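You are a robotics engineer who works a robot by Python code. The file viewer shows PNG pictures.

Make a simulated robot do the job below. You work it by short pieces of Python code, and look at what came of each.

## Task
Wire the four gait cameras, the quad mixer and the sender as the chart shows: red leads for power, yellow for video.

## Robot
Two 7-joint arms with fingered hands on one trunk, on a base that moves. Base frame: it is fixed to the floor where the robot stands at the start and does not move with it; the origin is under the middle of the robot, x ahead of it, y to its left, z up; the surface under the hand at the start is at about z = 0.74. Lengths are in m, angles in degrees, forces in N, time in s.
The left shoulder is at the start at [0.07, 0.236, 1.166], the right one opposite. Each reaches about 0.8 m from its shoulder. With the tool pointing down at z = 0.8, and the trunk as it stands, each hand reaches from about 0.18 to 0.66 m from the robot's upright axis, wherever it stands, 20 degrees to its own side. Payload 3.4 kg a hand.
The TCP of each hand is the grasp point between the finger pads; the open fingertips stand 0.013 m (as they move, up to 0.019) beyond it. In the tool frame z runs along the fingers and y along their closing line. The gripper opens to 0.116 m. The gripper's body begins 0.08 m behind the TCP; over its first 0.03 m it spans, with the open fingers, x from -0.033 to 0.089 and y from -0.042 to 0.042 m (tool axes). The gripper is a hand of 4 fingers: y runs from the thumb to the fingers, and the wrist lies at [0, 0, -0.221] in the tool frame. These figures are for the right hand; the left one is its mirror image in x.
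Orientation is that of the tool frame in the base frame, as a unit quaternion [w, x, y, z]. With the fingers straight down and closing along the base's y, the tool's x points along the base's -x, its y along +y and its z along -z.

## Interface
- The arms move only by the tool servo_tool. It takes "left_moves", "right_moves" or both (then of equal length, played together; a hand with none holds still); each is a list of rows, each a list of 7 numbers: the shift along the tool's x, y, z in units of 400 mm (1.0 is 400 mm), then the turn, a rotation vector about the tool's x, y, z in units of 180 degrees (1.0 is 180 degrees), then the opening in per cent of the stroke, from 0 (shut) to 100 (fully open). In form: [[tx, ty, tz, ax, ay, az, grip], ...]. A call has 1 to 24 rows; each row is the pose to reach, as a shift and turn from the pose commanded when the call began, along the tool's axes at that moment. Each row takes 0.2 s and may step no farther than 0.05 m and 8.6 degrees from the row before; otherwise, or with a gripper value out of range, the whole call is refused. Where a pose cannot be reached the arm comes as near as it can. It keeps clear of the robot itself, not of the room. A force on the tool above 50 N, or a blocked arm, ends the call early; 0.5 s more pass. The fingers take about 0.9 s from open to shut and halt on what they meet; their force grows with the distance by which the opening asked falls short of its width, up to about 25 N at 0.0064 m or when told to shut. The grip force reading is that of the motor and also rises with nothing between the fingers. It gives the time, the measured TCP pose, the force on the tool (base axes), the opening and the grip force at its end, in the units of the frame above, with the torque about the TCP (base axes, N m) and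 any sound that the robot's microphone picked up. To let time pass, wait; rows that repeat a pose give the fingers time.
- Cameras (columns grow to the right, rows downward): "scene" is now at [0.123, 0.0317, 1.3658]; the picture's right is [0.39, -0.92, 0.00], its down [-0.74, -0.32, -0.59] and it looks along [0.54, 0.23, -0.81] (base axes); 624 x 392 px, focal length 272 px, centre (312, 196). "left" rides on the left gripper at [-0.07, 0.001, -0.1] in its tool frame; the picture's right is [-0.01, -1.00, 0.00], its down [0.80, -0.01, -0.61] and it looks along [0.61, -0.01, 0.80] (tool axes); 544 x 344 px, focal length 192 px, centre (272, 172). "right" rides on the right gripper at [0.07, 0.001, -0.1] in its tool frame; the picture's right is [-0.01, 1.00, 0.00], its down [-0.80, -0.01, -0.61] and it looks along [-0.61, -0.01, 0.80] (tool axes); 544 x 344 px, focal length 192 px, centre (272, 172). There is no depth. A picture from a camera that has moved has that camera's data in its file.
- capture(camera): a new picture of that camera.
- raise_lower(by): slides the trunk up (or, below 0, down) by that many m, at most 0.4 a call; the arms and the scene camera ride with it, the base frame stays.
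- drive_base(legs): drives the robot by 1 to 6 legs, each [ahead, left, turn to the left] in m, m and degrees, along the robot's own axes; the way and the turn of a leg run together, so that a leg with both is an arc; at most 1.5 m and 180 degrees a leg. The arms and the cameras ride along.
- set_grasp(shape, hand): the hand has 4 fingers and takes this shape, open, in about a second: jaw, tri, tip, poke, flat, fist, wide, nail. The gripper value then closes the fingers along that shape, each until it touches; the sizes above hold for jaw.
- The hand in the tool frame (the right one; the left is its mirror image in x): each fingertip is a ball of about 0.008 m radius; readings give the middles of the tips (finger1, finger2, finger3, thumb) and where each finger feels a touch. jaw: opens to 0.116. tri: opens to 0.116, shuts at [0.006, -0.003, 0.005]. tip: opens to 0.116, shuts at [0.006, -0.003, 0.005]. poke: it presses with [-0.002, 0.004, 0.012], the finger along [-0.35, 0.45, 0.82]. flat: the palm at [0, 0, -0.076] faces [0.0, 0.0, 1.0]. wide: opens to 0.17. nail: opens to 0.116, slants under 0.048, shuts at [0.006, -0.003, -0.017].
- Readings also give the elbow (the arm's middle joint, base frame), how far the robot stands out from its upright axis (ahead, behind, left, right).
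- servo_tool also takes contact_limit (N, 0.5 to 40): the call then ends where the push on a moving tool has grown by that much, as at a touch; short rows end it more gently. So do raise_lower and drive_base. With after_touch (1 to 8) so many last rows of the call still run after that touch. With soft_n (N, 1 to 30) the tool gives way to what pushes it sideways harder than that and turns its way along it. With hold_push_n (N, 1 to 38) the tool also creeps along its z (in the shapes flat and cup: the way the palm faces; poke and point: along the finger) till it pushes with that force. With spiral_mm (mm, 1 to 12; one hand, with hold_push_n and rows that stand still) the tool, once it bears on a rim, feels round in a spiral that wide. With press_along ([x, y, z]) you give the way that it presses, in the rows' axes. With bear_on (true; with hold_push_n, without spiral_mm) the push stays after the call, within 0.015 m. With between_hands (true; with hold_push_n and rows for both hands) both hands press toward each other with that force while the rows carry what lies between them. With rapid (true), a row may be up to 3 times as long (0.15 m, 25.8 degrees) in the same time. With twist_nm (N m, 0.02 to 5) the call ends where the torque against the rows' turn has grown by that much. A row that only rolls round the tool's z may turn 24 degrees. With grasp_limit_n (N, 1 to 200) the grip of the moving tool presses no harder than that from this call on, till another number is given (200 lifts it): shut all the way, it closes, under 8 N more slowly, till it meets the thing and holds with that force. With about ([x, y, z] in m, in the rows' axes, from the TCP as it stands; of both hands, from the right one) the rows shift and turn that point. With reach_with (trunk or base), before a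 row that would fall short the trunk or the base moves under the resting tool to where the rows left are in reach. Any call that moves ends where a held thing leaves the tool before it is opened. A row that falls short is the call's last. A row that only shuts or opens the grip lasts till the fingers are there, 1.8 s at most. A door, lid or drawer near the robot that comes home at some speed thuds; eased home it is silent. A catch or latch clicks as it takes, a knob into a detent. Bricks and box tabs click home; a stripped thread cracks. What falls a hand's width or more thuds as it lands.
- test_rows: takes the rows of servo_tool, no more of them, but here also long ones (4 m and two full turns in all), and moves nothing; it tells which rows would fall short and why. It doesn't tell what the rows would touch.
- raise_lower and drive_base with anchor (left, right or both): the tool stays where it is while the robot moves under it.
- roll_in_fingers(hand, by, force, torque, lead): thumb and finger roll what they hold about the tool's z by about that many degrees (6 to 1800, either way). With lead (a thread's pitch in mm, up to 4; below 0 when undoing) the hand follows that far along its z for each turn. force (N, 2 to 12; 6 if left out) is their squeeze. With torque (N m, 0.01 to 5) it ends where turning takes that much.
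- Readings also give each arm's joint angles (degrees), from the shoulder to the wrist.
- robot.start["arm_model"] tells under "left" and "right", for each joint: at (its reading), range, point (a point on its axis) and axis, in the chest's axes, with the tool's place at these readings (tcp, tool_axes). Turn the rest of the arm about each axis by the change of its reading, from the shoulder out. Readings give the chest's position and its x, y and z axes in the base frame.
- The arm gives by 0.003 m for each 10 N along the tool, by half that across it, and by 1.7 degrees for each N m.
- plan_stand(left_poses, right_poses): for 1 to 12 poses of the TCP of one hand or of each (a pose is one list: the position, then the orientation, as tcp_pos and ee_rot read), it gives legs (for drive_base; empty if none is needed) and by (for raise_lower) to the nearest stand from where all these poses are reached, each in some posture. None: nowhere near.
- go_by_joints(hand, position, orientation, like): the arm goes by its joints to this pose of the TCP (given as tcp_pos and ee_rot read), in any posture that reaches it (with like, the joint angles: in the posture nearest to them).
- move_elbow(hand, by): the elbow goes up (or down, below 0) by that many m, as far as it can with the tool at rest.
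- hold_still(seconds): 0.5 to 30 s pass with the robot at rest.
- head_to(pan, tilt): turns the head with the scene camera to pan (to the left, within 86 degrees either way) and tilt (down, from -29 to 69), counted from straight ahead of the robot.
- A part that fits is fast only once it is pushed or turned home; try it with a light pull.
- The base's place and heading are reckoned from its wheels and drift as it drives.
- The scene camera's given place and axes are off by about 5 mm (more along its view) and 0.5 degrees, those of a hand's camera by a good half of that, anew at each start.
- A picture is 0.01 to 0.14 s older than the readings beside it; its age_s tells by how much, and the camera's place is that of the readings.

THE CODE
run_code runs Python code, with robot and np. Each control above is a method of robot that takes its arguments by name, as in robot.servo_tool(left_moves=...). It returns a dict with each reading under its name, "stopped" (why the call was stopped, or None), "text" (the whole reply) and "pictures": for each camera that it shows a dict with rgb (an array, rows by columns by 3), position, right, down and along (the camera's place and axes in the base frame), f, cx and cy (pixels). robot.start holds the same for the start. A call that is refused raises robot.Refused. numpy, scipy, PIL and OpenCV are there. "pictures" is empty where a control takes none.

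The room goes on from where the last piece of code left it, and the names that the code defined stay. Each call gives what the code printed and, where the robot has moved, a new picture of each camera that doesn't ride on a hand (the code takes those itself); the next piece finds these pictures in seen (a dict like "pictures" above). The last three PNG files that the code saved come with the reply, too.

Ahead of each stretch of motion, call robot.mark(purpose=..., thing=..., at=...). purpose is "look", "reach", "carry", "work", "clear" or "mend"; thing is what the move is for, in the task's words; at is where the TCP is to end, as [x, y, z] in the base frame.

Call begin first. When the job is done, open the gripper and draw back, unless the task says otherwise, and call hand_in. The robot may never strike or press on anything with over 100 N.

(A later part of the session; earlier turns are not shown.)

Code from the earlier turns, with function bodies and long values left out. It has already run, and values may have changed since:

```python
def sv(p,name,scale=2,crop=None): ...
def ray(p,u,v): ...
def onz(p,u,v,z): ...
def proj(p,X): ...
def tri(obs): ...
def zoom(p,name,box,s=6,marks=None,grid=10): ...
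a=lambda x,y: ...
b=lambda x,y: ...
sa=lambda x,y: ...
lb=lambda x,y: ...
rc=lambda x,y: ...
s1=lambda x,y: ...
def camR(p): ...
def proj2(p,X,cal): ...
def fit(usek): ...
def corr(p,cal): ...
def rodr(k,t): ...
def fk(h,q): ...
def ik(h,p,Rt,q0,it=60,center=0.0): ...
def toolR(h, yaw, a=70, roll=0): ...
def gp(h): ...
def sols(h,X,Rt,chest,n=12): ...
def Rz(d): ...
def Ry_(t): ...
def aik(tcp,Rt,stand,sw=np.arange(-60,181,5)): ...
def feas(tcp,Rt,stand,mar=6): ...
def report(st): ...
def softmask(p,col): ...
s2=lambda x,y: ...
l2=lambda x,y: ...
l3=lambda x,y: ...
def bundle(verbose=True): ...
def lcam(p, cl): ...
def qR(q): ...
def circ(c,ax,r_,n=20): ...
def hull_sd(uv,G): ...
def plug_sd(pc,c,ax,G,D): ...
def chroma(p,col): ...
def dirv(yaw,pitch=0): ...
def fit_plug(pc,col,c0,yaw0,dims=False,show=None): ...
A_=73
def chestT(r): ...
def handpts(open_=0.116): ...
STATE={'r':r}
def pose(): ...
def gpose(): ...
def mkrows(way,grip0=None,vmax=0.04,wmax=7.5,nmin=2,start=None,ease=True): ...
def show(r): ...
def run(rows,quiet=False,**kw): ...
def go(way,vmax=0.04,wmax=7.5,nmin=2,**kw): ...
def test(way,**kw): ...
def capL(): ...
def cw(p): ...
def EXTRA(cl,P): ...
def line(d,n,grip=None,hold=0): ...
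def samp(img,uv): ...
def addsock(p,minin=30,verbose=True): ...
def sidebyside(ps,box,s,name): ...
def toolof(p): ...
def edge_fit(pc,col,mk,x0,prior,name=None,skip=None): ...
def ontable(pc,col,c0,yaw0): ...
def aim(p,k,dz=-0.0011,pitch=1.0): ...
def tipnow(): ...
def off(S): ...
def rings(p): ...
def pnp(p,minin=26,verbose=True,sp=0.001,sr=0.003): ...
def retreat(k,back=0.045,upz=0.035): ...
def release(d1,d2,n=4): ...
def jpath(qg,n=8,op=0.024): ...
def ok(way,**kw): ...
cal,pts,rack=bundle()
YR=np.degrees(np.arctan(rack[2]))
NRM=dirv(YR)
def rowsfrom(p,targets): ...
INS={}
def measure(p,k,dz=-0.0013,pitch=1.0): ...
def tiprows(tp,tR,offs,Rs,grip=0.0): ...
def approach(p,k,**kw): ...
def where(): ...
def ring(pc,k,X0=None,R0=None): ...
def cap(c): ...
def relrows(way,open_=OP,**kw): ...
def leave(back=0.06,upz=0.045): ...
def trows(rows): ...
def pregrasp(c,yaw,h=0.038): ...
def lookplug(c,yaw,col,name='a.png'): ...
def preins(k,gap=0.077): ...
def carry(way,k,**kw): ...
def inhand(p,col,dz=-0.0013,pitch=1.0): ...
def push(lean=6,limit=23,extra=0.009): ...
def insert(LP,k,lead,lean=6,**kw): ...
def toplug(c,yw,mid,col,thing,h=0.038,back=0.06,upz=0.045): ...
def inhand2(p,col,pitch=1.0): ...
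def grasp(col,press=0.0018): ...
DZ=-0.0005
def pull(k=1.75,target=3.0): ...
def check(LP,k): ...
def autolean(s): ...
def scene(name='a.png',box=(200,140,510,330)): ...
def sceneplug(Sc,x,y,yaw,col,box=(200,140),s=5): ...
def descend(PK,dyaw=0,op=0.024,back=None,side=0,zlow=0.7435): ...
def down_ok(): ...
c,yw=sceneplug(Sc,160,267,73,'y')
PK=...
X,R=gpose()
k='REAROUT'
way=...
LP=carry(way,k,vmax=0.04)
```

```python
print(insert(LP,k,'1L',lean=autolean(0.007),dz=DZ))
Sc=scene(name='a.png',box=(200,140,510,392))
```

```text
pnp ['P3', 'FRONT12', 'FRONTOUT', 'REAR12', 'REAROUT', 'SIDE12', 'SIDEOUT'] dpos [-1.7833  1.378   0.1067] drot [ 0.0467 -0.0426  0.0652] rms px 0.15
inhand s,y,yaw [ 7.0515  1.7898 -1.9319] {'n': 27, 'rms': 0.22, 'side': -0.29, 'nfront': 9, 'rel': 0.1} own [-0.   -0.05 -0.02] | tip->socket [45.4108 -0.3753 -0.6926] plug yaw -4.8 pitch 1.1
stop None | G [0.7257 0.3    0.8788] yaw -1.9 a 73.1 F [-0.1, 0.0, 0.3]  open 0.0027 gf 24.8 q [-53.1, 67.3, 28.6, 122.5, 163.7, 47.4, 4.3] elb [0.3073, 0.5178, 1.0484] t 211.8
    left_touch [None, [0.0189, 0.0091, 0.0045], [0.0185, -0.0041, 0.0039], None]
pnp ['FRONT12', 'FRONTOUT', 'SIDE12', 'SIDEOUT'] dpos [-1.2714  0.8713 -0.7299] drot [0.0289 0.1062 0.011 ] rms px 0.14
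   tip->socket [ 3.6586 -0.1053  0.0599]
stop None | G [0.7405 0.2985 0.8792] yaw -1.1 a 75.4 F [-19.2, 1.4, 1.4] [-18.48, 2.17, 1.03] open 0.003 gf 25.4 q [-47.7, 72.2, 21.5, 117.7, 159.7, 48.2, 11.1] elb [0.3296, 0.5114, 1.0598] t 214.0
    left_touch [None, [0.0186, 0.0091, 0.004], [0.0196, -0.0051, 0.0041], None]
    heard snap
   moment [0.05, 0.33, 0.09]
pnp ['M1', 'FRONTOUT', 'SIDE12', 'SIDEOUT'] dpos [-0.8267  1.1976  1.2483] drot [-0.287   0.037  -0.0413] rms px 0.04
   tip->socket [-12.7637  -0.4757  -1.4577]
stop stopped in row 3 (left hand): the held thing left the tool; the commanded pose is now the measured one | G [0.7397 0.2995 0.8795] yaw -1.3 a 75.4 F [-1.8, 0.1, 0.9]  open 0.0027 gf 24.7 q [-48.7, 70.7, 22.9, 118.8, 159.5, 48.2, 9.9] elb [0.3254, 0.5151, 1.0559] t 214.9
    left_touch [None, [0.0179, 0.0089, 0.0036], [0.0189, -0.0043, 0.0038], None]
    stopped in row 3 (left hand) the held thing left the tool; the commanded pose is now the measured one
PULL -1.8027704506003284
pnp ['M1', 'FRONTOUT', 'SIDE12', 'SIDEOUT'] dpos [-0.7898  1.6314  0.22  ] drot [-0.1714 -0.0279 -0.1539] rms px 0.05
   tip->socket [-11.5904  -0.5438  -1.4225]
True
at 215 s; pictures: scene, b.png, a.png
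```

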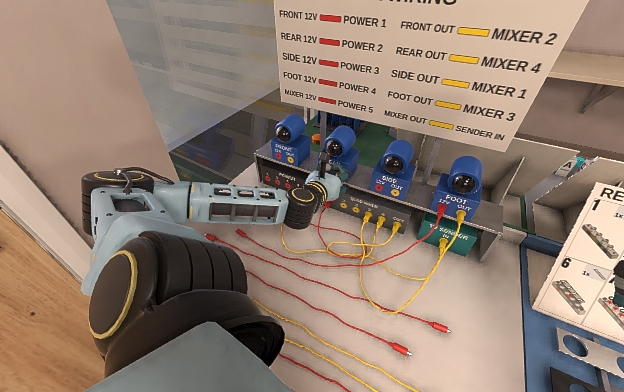

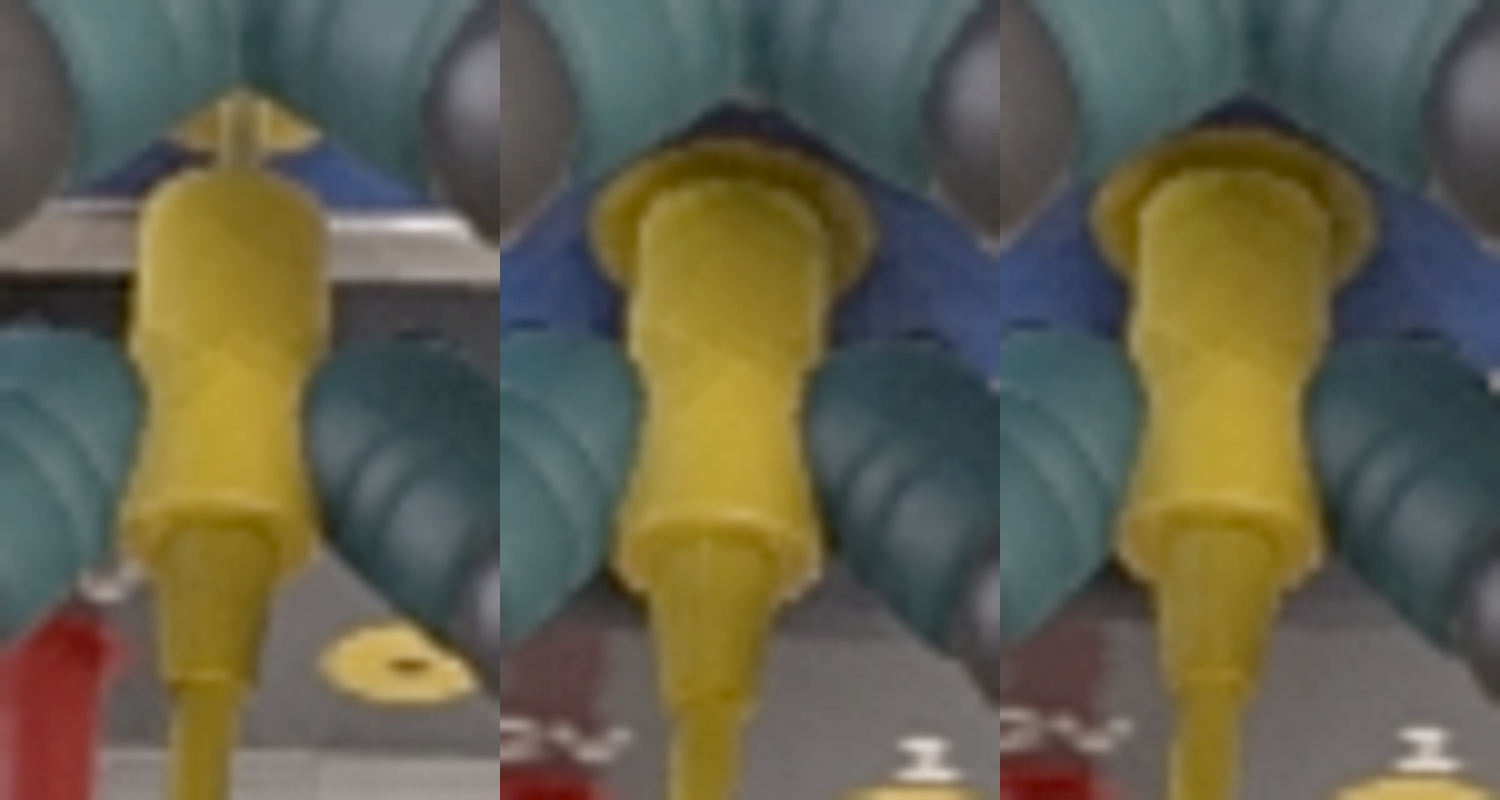

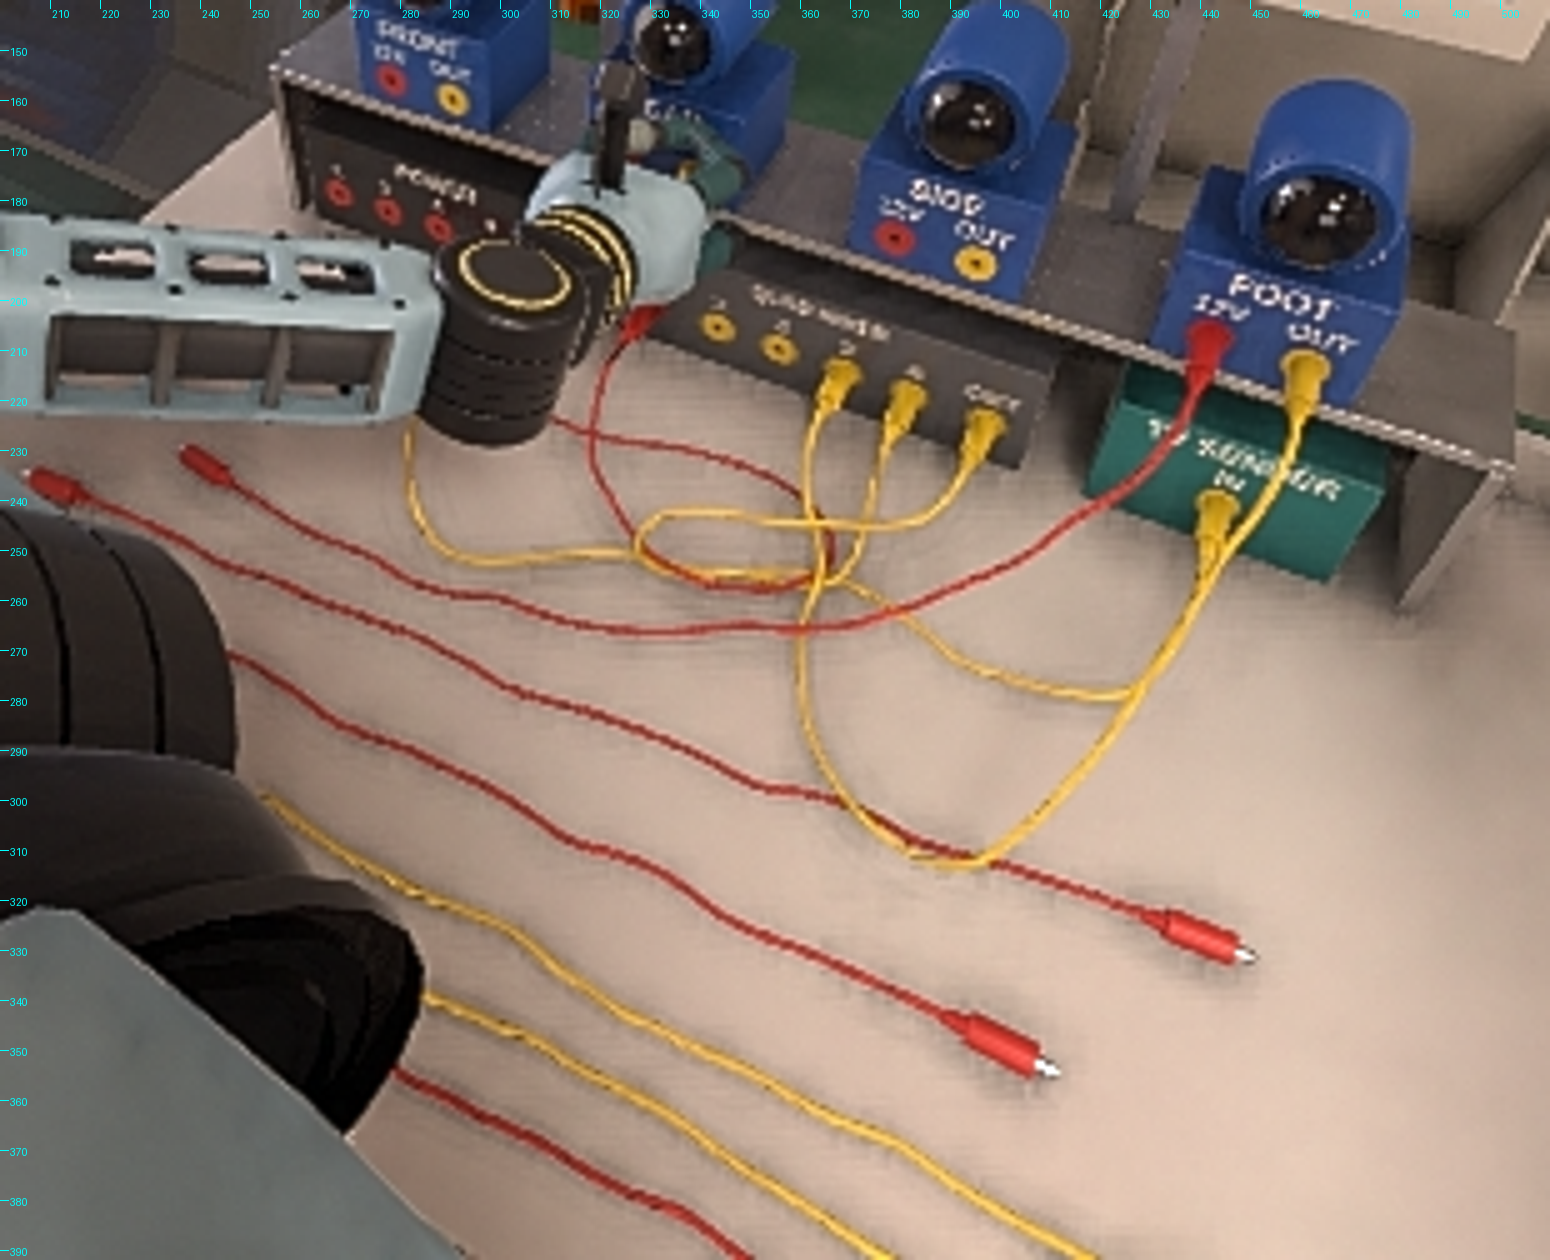

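```python
print(pull()); pb=where()
zoom(pb,'b.png',(232,130,312,230),8)
Sc=scene(name='a.png',box=(200,140,510,392))
c,yw=sceneplug(Sc,203,463,80,'r'); sceneplug(Sc,55,485,91,'r')
```

```text
stop None | G [0.7368 0.2991 0.8785] yaw -1.3 a 75.8 F [8.9, 0.1, 0.8] [9.56, -0.17, 0.73] open 0.0028 gf 24.8 q [-49.5, 69.1, 23.7, 120.0, 158.3, 48.3, 9.4] elb [0.321, 0.5142, 1.0524] t 215.9
    left_touch [None, [0.0188, 0.0092, 0.0038], [0.0194, -0.0043, 0.0046], None]
8.882148390890757
pnp ['M1', 'FRONTOUT', 'SIDE12', 'SIDEOUT'] dpos [-1.2187  1.4963  0.1915] drot [-0.203   0.0461 -0.0946] rms px 0.04
   tip->socket [-8.43   -0.5482 -1.6711]
scene plug [0.5509 0.5129 0.745 ] 78.7 0.15
scene plug [0.5015 0.5798 0.745 ] 92.7 0.22
at 216 s; pictures: scene, b.png, a.png
```

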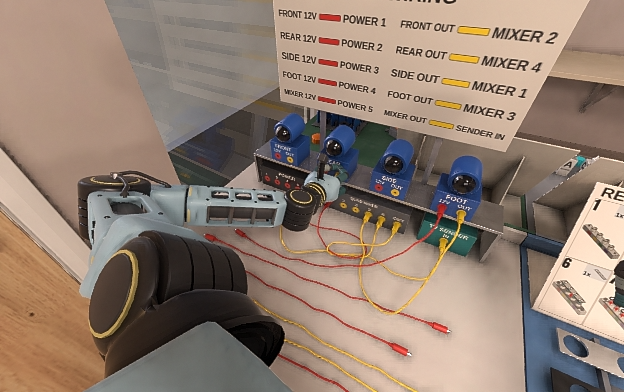

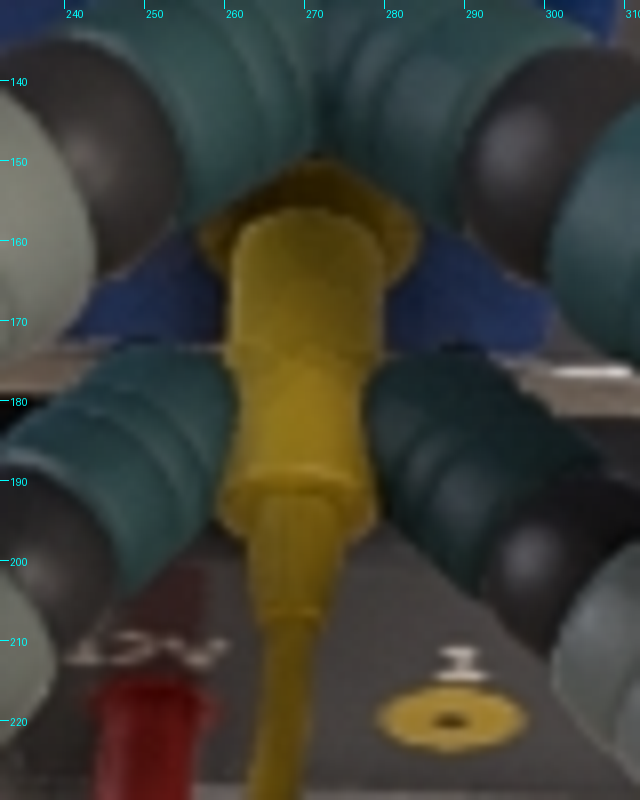

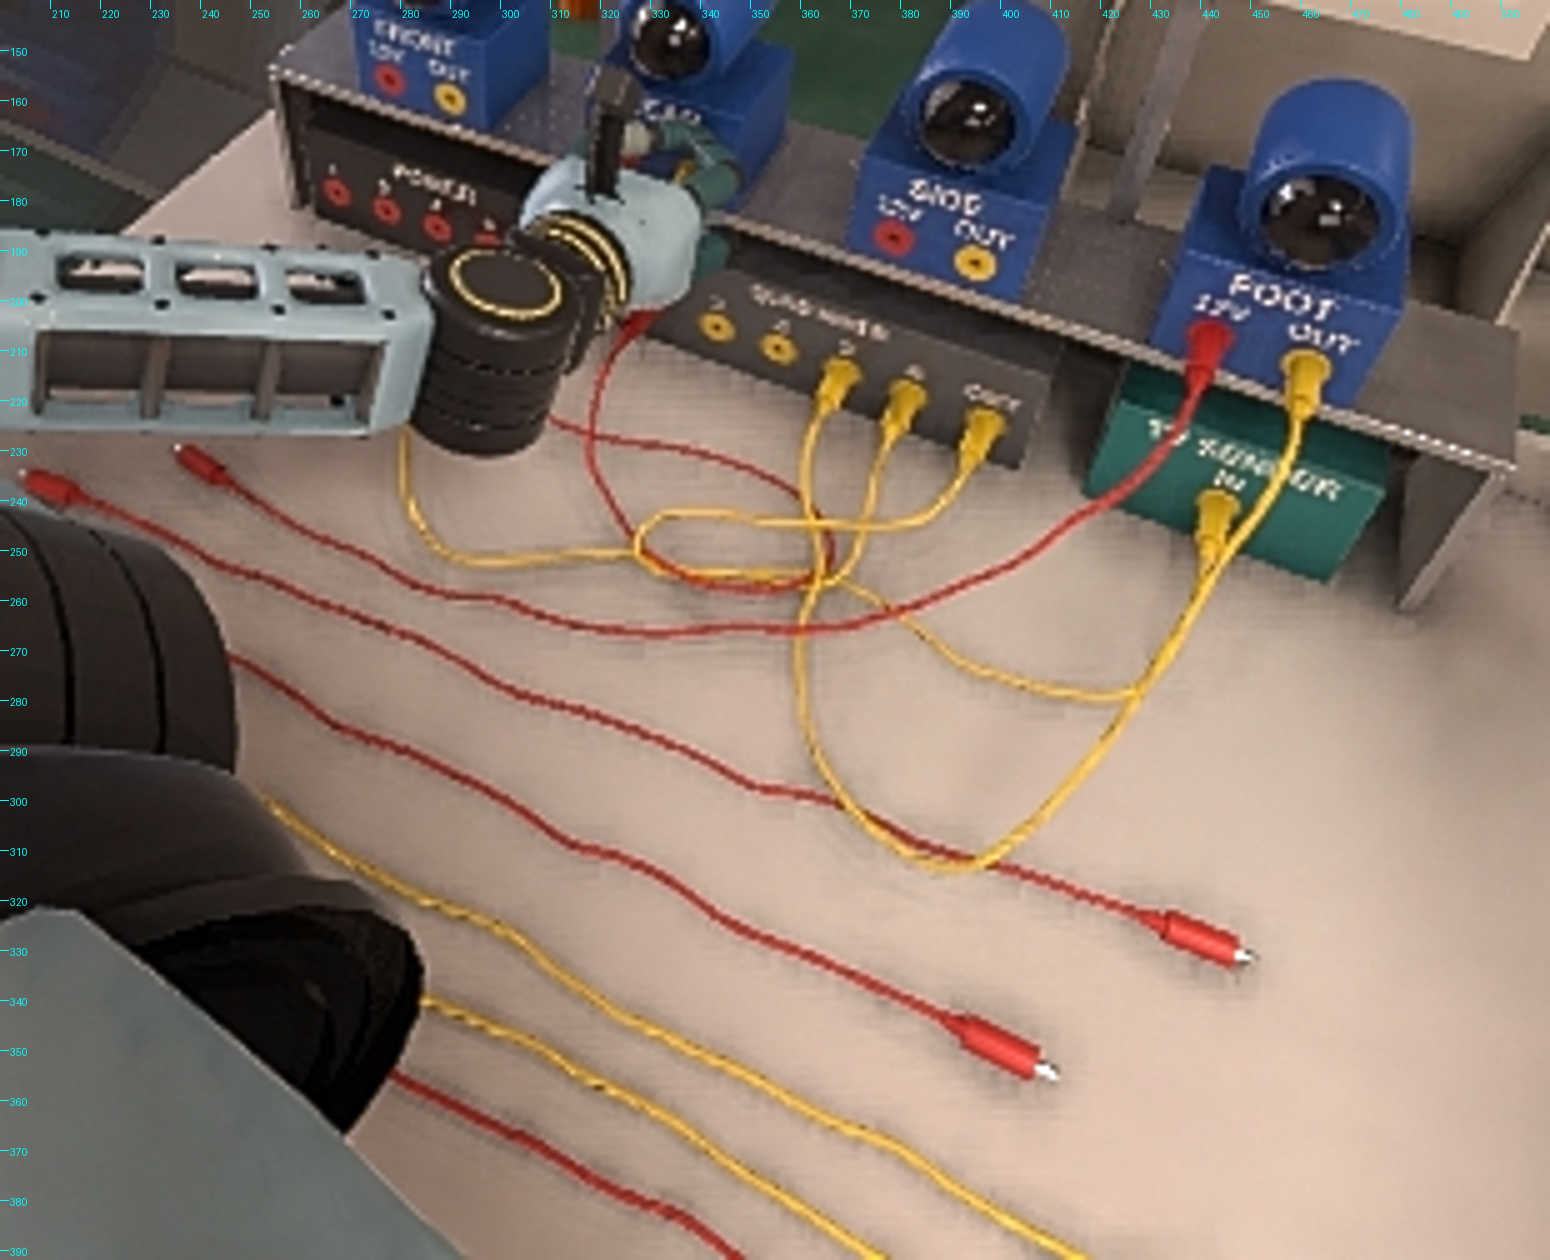

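```python
def run(rows,quiet=False,**kw):
    r=robot.servo_tool(left_moves=rows,**kw); old={k_:v for k_,v in STATE['r'].items() if 'mean force' not in k_ and k_!='heard'}
    STATE['r']={**old,**r}; STATE['grip']=rows[-1][6]
    if not quiet: show(r)
    return r
p_,R_=pose(); g=STATE['grip']
robot.mark(purpose='mend',thing='yellow lead into REAR OUT',at=list(pts['REAROUT']-NRM*0.021+[0,0,0.018]))
rows=[[float(v) for v in R_.T@(NRM*d)/0.4]+[0,0,0,g] for d in (0.004,0.008,0.011,0.0135,0.0135,0.0135)]
r=run(rows); pa=where()
zoom(pa,'b.png',(232,130,312,230),8)
```

```text
stop None | G [0.7409 0.3003 0.8788] yaw -1.3 a 75.0 F [-13.4, 1.4, 1.0] [-12.93, 1.28, 0.58] open 0.0025 gf 24.8 q [-47.7, 71.5, 22.1, 118.1, 160.5, 48.0, 9.9] elb [0.3256, 0.511, 1.0546] t 217.1
    left_touch [None, [0.0183, 0.0089, 0.0045], [0.0197, -0.0047, 0.0041], None]
pnp ['M1', 'FRONTOUT', 'SIDE12', 'SIDEOUT'] dpos [-0.8272  1.8137  0.1071] drot [-0.1164  0.0035 -0.1382] rms px 0.05
   tip->socket [-12.3913  -0.5451  -1.1551]
at 217 s; pictures: scene, b.png
```

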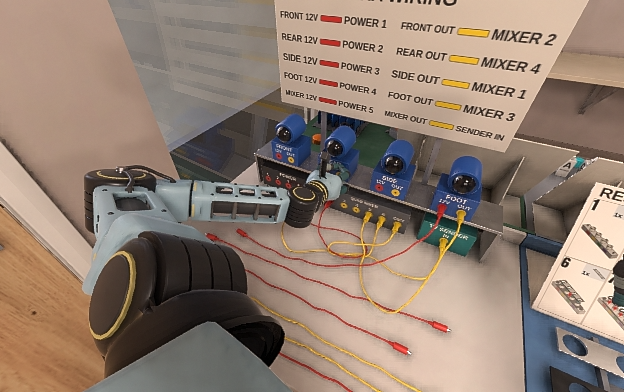

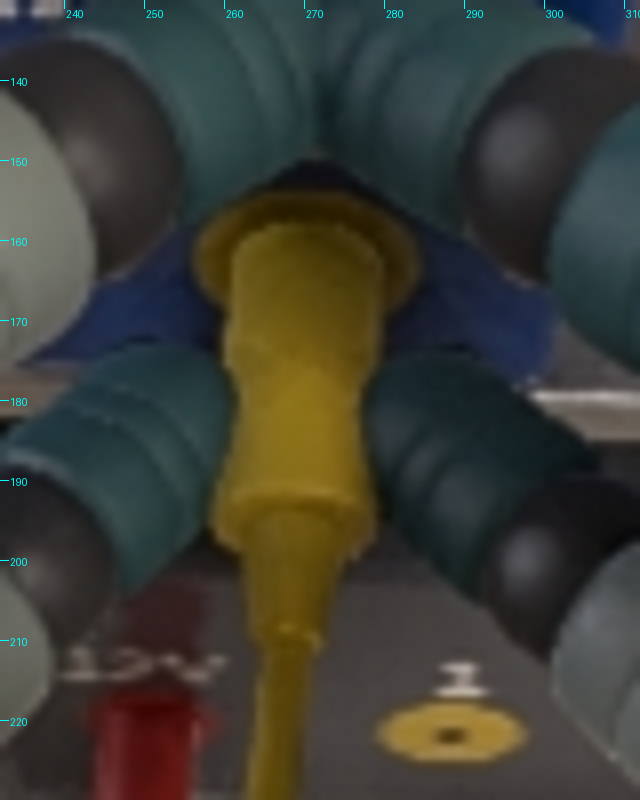

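```python
robot.mark(purpose='work',thing='yellow lead into REAR OUT',at=list(pts['REAROUT']-NRM*0.021+[0,0,0.018]))
f=pull(target=2.5); print(f); where()
if 1<f<6 and INS['e'][0]<-0.0103:
    PK=toplug(c,yw,[([0.61,0.40,0.885],toolR('left',35,A_),.025),([0.555,0.49,0.825],toolR('left',74,A_),.025)],'r','red lead for POWER 4',upz=0.03)
```

```text
stop None | G [0.7402 0.2996 0.8783] yaw -1.3 a 75.6 F [4.2, -0.3, 1.1] [3.6, 0.2, 2.0] open 0.0025 gf 25.0 q [-48.7, 69.8, 23.2, 119.2, 159.2, 48.1, 9.3] elb [0.3228, 0.5123, 1.051] t 218.0
    left_touch [None, [0.0193, 0.0087, 0.0039], [0.0196, -0.005, 0.0046], None]
4.2100026966804895
pnp ['M1', 'FRONTOUT', 'SIDE12', 'SIDEOUT'] dpos [-0.024   0.7928  0.0986] drot [-0.2041  0.0375 -0.0601] rms px 0.03
   tip->socket [-11.1586  -0.5824  -1.4055]
16 every row is in reach
stop None | G [0.5461 0.5054 0.7854] yaw 78.7 a 73.0 F [0.2, -0.3, -0.6]  open 0.0244 gf 0.1 q [-22.6, 16.5, 21.2, 110.4, 129.3, 96.8, -1.8] elb [0.2091, 0.3797, 0.8797] t 221.7
plug [0.5526 0.5156 0.745 ] 78.2 {'n': 41, 'rms': 0.2, 'side': -0.09, 'nfront': 9, 'rel': -0.36} | coarse [0.5525 0.5149 0.745 ] 78.3 G [0.5468 0.5065 0.7835]
at 222 s; pictures: scene, a.png
```

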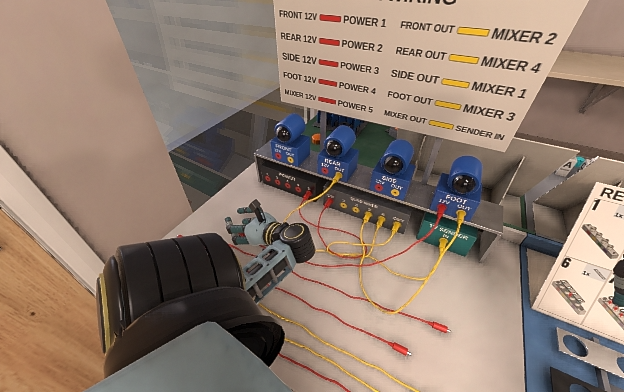

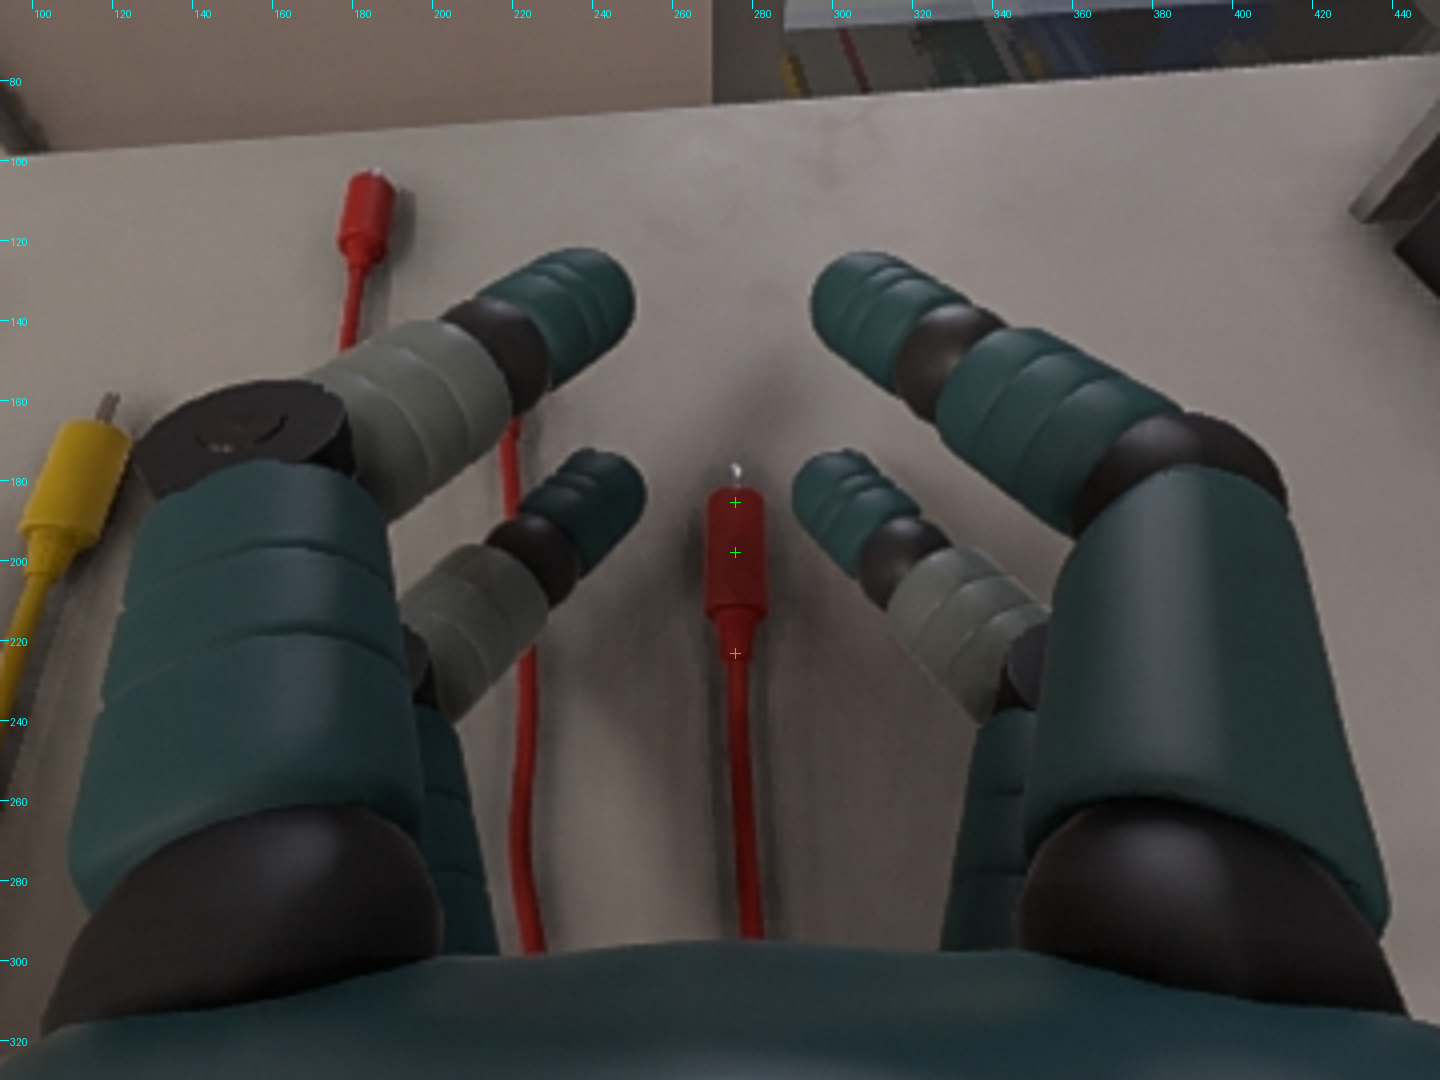

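```python
r=descend(PK)
if down_ok() and grasp('r'):
    X,R=gpose(); k='P4'
    way=[(X+[0,0,0.028],R,0),([0.59,0.49,0.835],toolR('left',45,A_),0),([0.665,0.45,0.815],toolR('left',6,A_),0),(preins(k),toolR('left',YR,A_),0)]
    LP=carry(way,k,vmax=0.04)
    if LP is not None: check(LP,k)
else: zoom(capL(),'a.png',(92,60,452,330),3)
```

```text
stop stopped in row 10 (left hand): the force on the tool changed by as much as was asked; the commanded pose now lies on the row's line, as far along as the tool got | G [0.5512 0.5053 0.7473] yaw 78.0 a 73.1 F [0.1, 0.5, 0.6]  open 0.0251 gf 0.0 q [-21.2, 16.1, 19.0, 102.7, 128.3, 93.2, 4.5] elb [0.2115, 0.3752, 0.8742] t 225.2
    left_touch [None, [0.0259, 0.0199, 0.0066], [0.0266, -0.02, 0.0066], None]
    stopped in row 10 (left hand) the force on the tool changed by as much as was asked; the commanded pose now lies on the row's line, as far along as the tool got
stop None | G [0.551  0.505  0.7472] yaw 78.1 a 73.2 F [-1.2, -0.5, 3.7]  open 0.0016 gf 25.3 q [-21.0, 16.2, 18.9, 102.3, 128.2, 93.2, 4.5] elb [0.2141, 0.3721, 0.8753] t 227.0
    left_touch [None, [0.0196, 0.009, 0.0072], [0.0192, -0.0059, 0.005], None]
   tips [[-0.019, 0.0045, 0.0044], [0.0194, 0.013, 0.0051], [0.0193, -0.0095, 0.0055], [-0.0185, -0.0037, 0.0027]]
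   inhand [ 8.2849  1.6234 -0.4981] {'n': 28, 'rms': 0.16, 'side': -0.15, 'nfront': 9, 'rel': -0.17} [ 6.17  1.61 -0.62  1.96  0.02]
13 every row is in reach
stop None | G [0.6907 0.4418 0.7695] yaw -2.8 a 73.1 F [-0.7, 0.3, -0.5]  open 0.0017 gf 24.9 q [-46.0, 34.3, 32.9, 100.5, 143.7, 6.6, -3.1] elb [0.1946, 0.4814, 0.9571] t 230.2
    left_touch [None, [0.0194, 0.0087, 0.0048], [0.0173, -0.0047, 0.0041], None]
s at grasp 8.28 now 8.70 size fit [ 6.67  1.86 -0.88  1.89 -0.07]
pnp ['P1', 'P2', 'P3', 'P4', 'M1', 'M2'] dpos [ 0.1862  0.3241 -0.3861] drot [0.0081 0.0187 0.1193] rms px 0.05
inhand s,y,yaw [ 8.7024  1.8761 -0.6803] {'n': 29, 'rms': 0.25, 'side': -0.14, 'nfront': 9, 'rel': -0.37} own [0.   0.05 0.09] | tip->socket [46.2257 -2.2277  0.6147] plug yaw -3.4 pitch 1.0
at 230 s; pictures: scene, a.png, b.png
```

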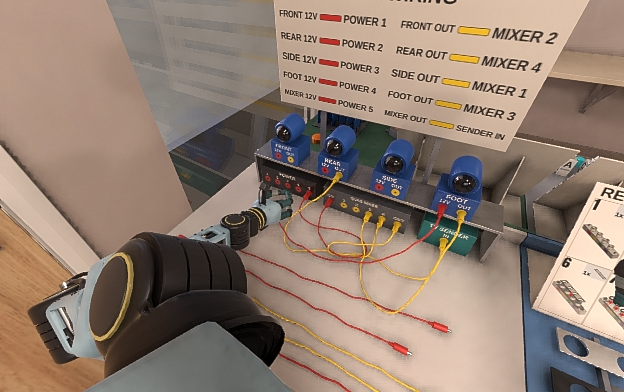

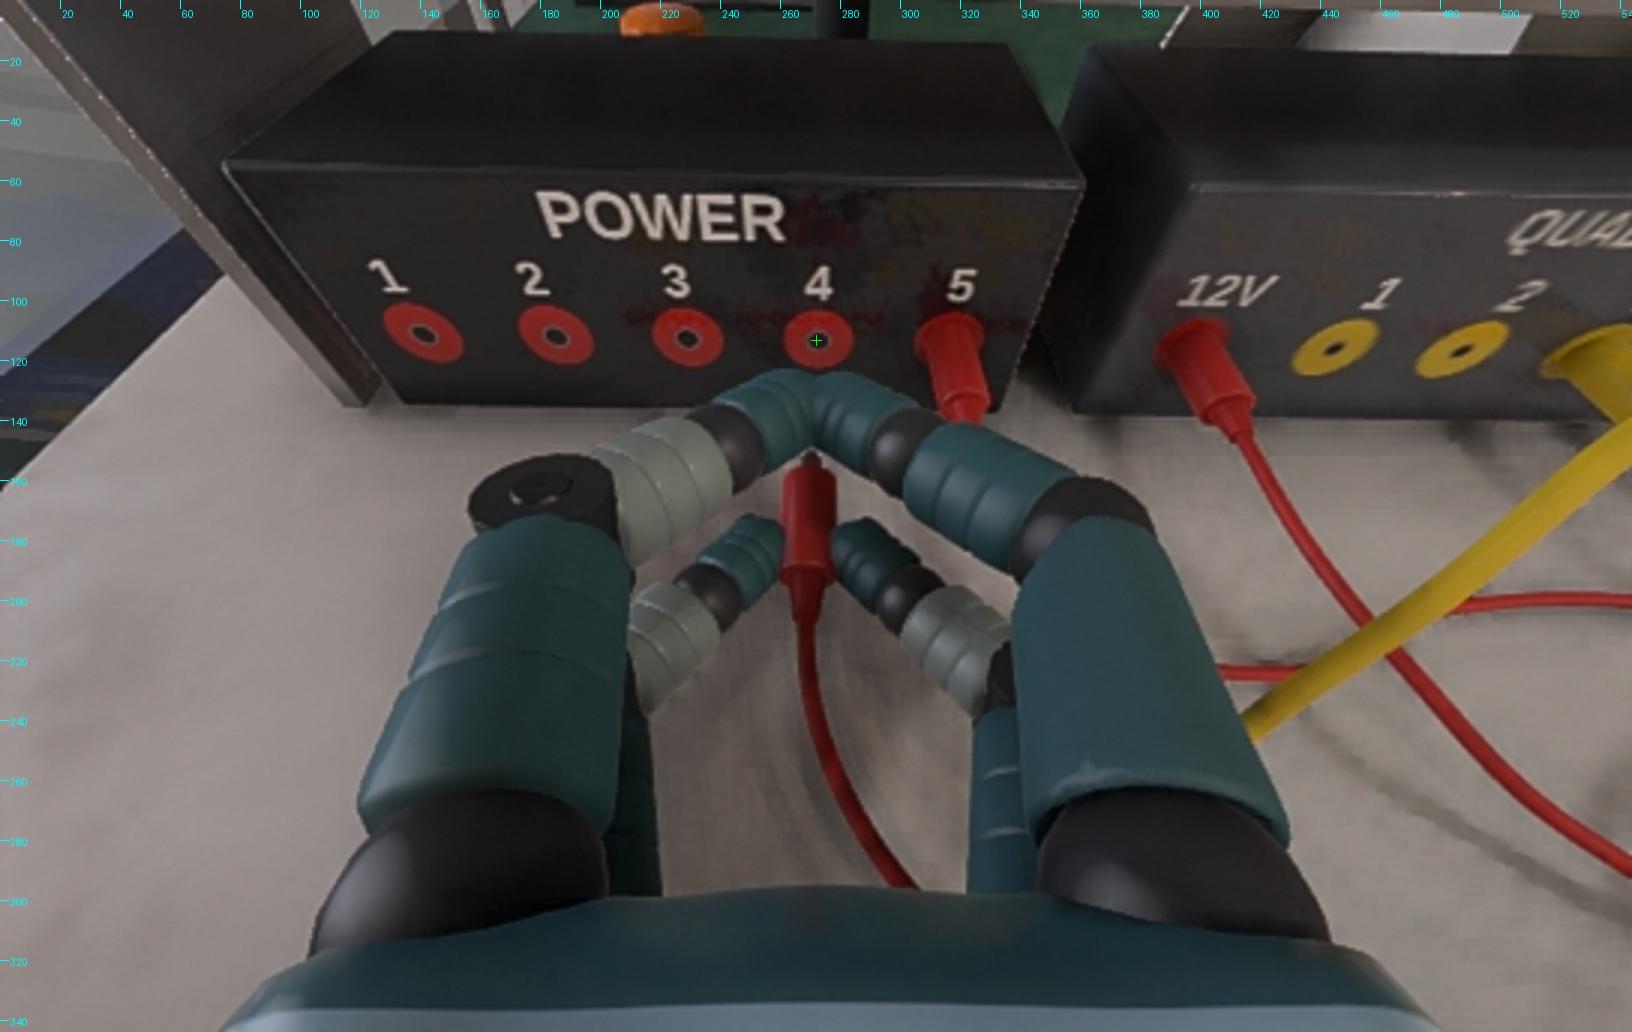

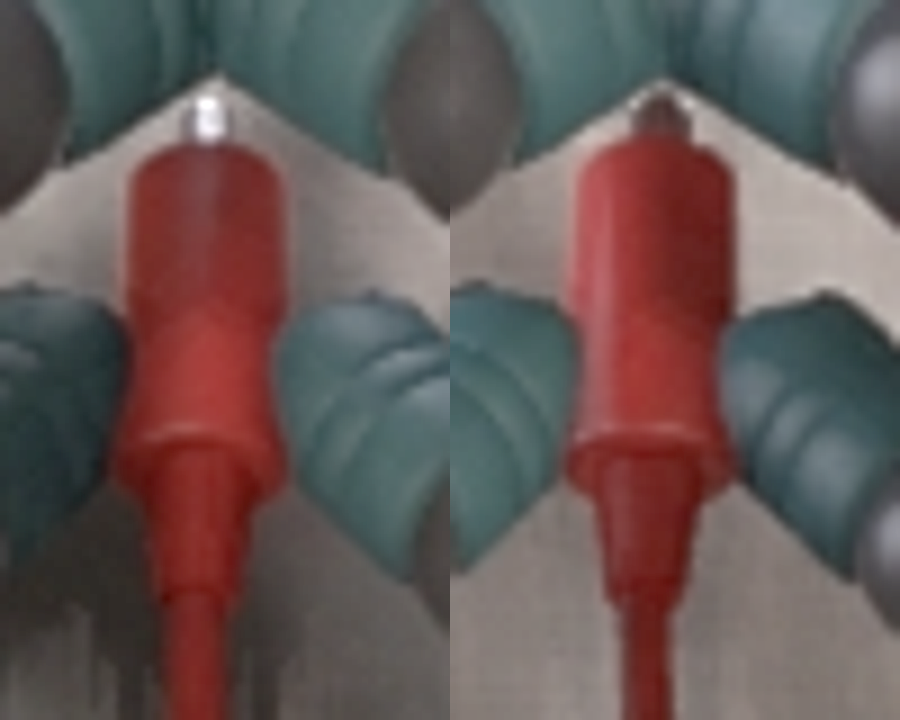

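```python
print(insert(LP,k,'4L',lean=autolean(0.0085),dz=DZ))
Sc=scene(name='a.png',box=(200,140,510,392))
```

```text
pnp ['P1', 'P2', 'P3', 'P4', 'M1', 'M2'] dpos [ 0.1862  0.3241 -0.3861] drot [0.0081 0.0187 0.1193] rms px 0.05
inhand s,y,yaw [ 8.7024  1.8761 -0.6803] {'n': 29, 'rms': 0.25, 'side': -0.14, 'nfront': 9, 'rel': -0.37} own [0.   0.05 0.09] | tip->socket [46.2257 -2.2277  0.6147] plug yaw -3.4 pitch 1.0
stop None | G [0.7334 0.4384 0.7699] yaw -2.3 a 72.9 F [-1.1, 0.3, -0.3]  open 0.0017 gf 25.3 q [-39.7, 42.4, 27.3, 93.4, 141.6, 9.5, 3.6] elb [0.2355, 0.4879, 0.9619] t 231.5
    left_touch [None, [0.0187, 0.0089, 0.0053], [0.0181, -0.0047, 0.0058], None]
pnp ['P1', 'P2', 'M1', 'M2'] dpos [-1.1275  0.8886 -0.0237] drot [0.0366 0.06   0.0306] rms px 0.05
   tip->socket [ 3.3111 -0.9945  0.9687]
stop None | G [0.7467 0.4372 0.7705] yaw -2.3 a 75.1 F [-17.1, 1.5, 2.2] [-16.82, 0.86, 2.16] open 0.0018 gf 25.1 q [-33.4, 40.3, 26.2, 89.3, 138.2, 6.8, 3.0] elb [0.2432, 0.4732, 0.9459] t 233.7
    left_touch [None, [0.0185, 0.0089, 0.0051], [0.0181, -0.0052, 0.0048], None]
    heard snap
   moment [0.04, 0.32, 0.01]
pnp ['P1', 'M1', 'M2'] dpos [-0.4837  1.2651 -0.9294] drot [-0.067   0.0771  0.0046] rms px 0.04
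   tip->socket [-9.7811 -0.5703 -0.4045]
stop None | G [0.7454 0.4368 0.7691] yaw -2.5 a 75.5 F [2.6, 1.0, 1.8] [1.22, 1.03, 2.55] open 0.0019 gf 24.8 q [-33.8, 38.5, 27.6, 90.3, 136.9, 6.1, 2.7] elb [0.2383, 0.4662, 0.9418] t 234.6
    left_touch [None, [0.0185, 0.0075, 0.0048], [0.0185, -0.0052, 0.0042], None]
PULL 2.5432607402318896
pnp ['P1', 'M1', 'M2'] dpos [-0.8528  2.2352 -1.1681] drot [0.0006 0.1046 0.0524] rms px 0.04
   tip->socket [-8.4232 -0.2588 -0.8363]
True
at 235 s; pictures: scene, b.png, a.png
```

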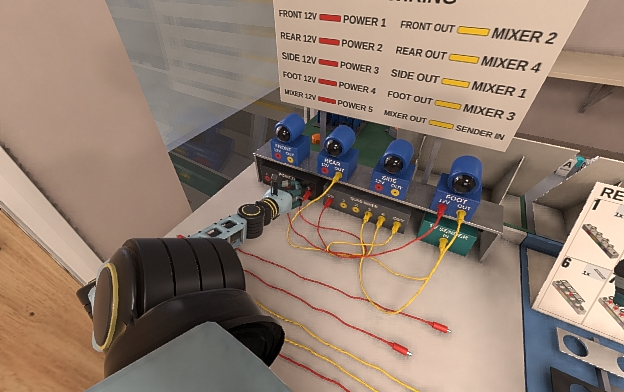

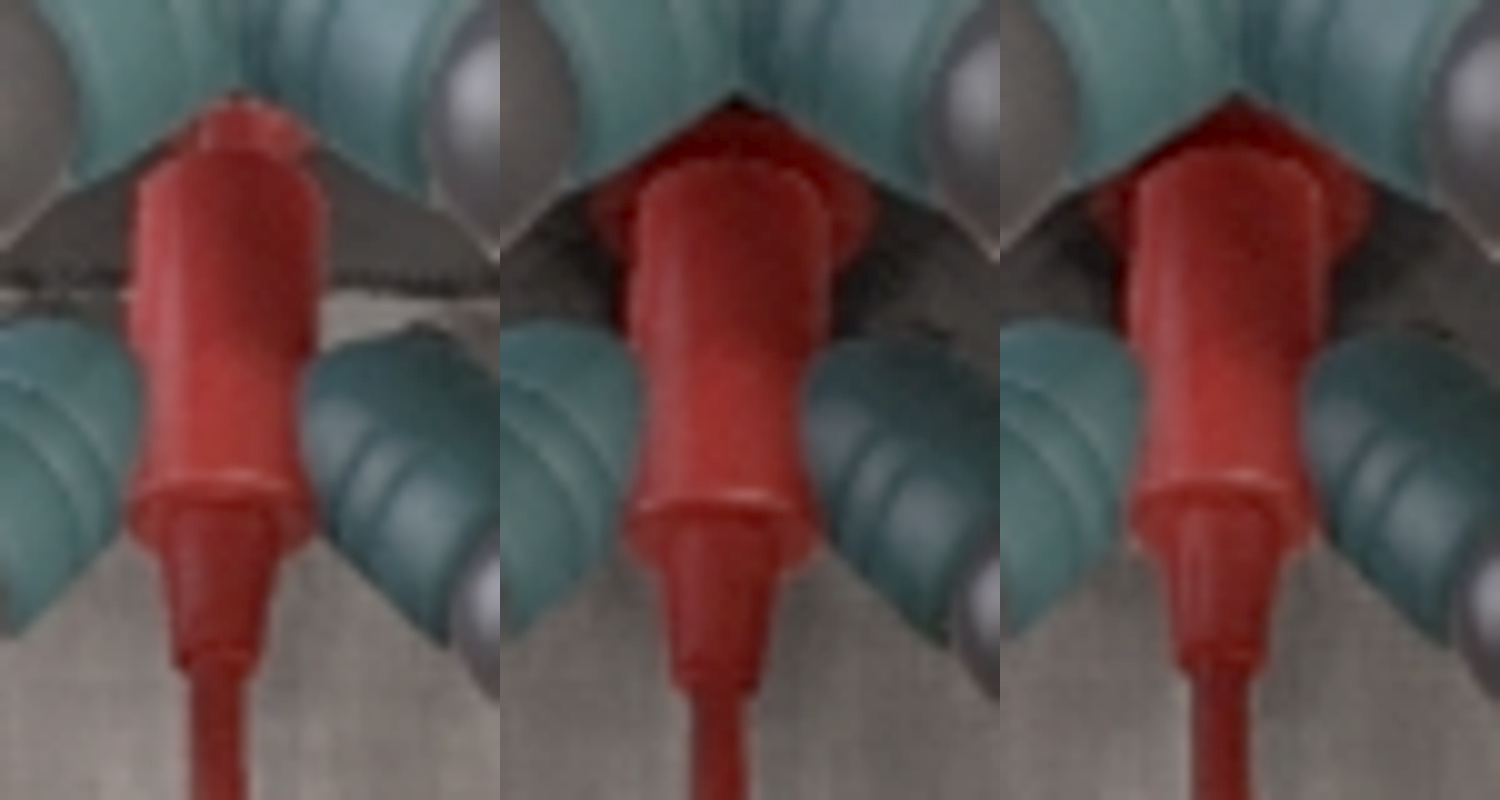

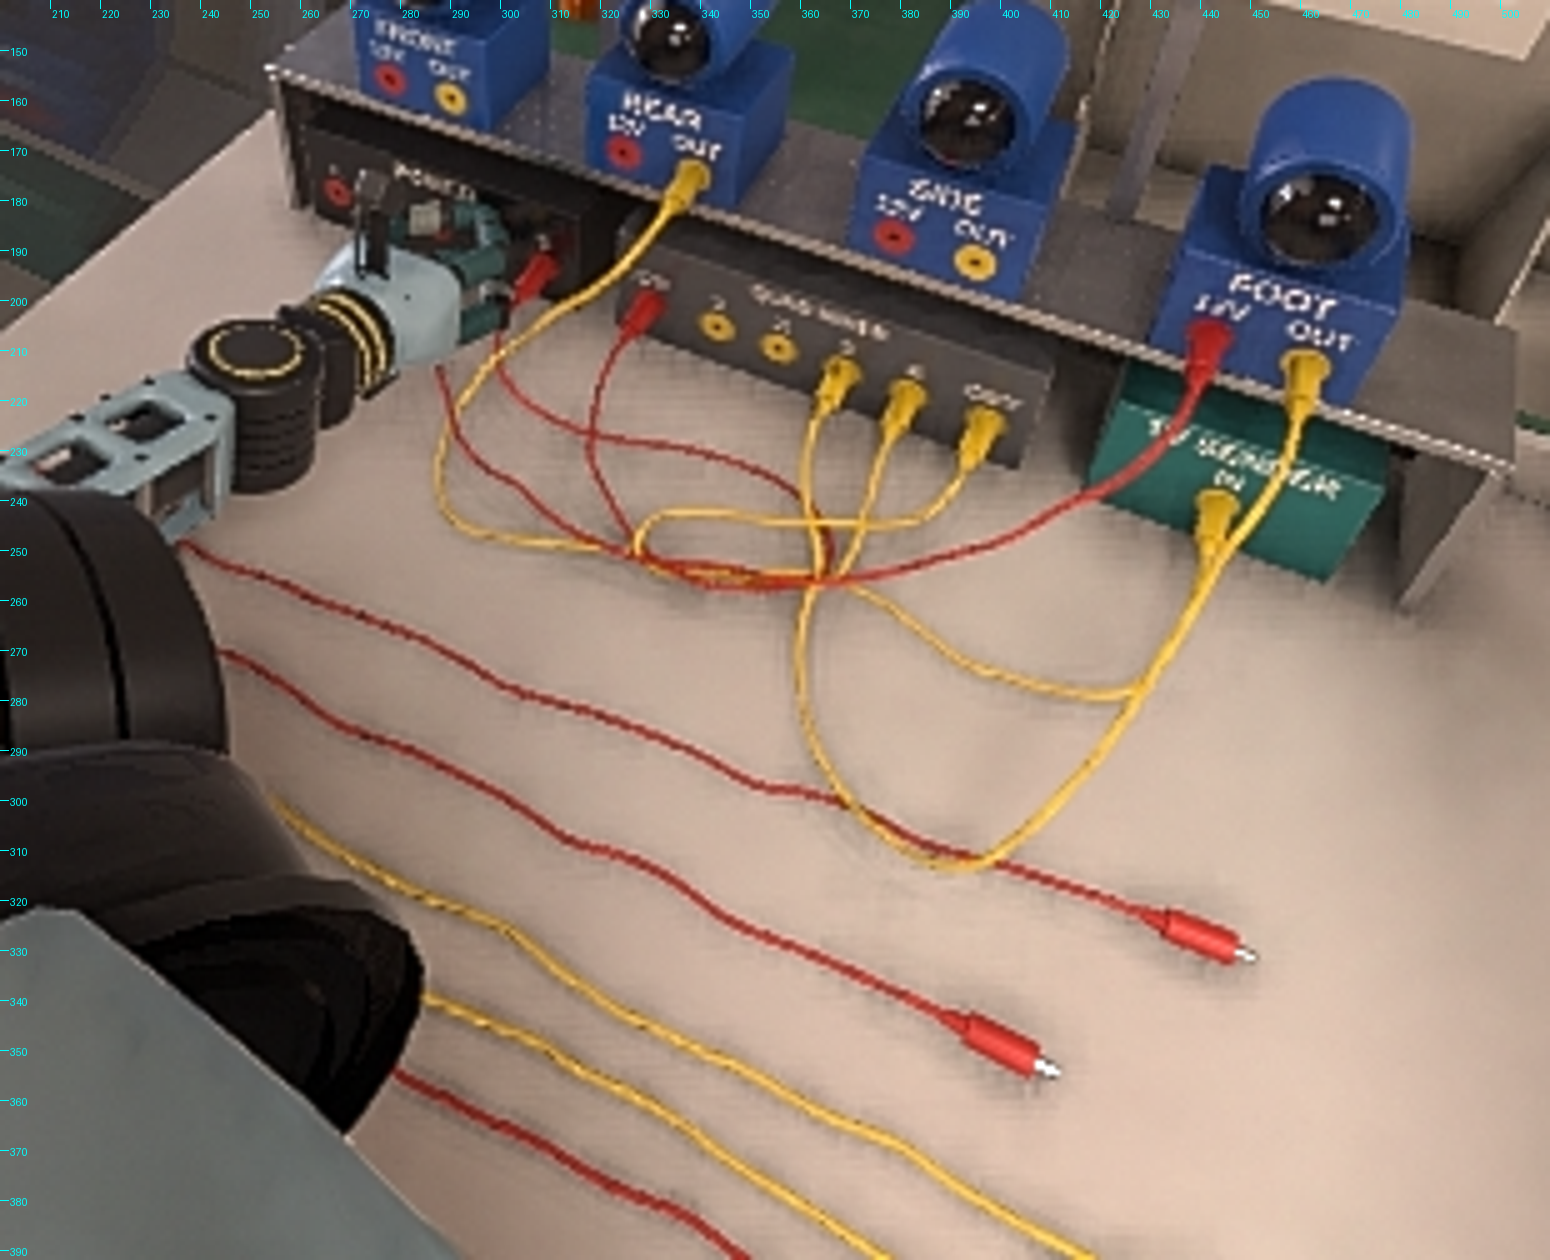

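```python
c,yw=sceneplug(Sc,1200,938,-88,'r')
PK=toplug(c,yw,[([0.63,0.38,0.875],toolR('left',-15,A_),.025),([0.56,0.17,0.88],toolR('left',-55,A_),.025),([0.518,-0.005,0.83],toolR('left',-85,A_),.025)],'r','red lead for SIDE 12V',upz=0.055)
```

```text
scene plug [ 0.5151 -0.0343  0.745 ] -89.2 0.16
19 left hand would fall short: row 6, 7, 8, 9, 10, 11, 12, 13 (row 6: joint 1, 5 at its end (1 is at the shoulder); short by 0.012 m and 2.0 degrees; another posture of the arm reaches the last pose; wit
at 235 s; pictures: scene
```

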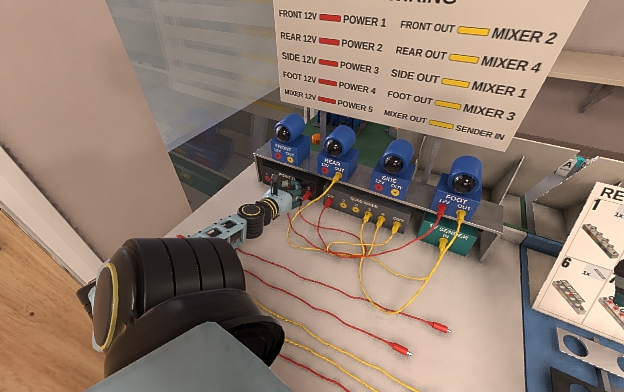

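```python
def T_(x,y,z,yaw,a=None,o=.025): return ([x,y,z],toolR('left',yaw,A_ if a is None else a),o)
def tryway(mid,c,yw,back=0.06,upz=0.045,h=0.038):
    return trows(relrows(leave(back,upz)+mid+[(pregrasp(c,yw,h),toolR('left',yw,A_),0.025)]))
cands=[[T_(.64,.37,.865,8),T_(.62,.2,.885,-5),T_(.56,.05,.875,-50),T_(.518,-.015,.83,-85)],
       [T_(.64,.37,.865,15),T_(.60,.2,.875,5),T_(.55,.05,.865,-45),T_(.518,-.015,.825,-85)],
       [T_(.65,.37,.875,0),T_(.63,.2,.89,-20),T_(.56,.04,.875,-62),T_(.518,-.018,.825,-87)]]
for m in cands: tryway(m,c,yw,upz=0.05)
```

```text
24 every row is in reach
too long 25
22 every row is in reach
at 235 s; pictures: scene
```

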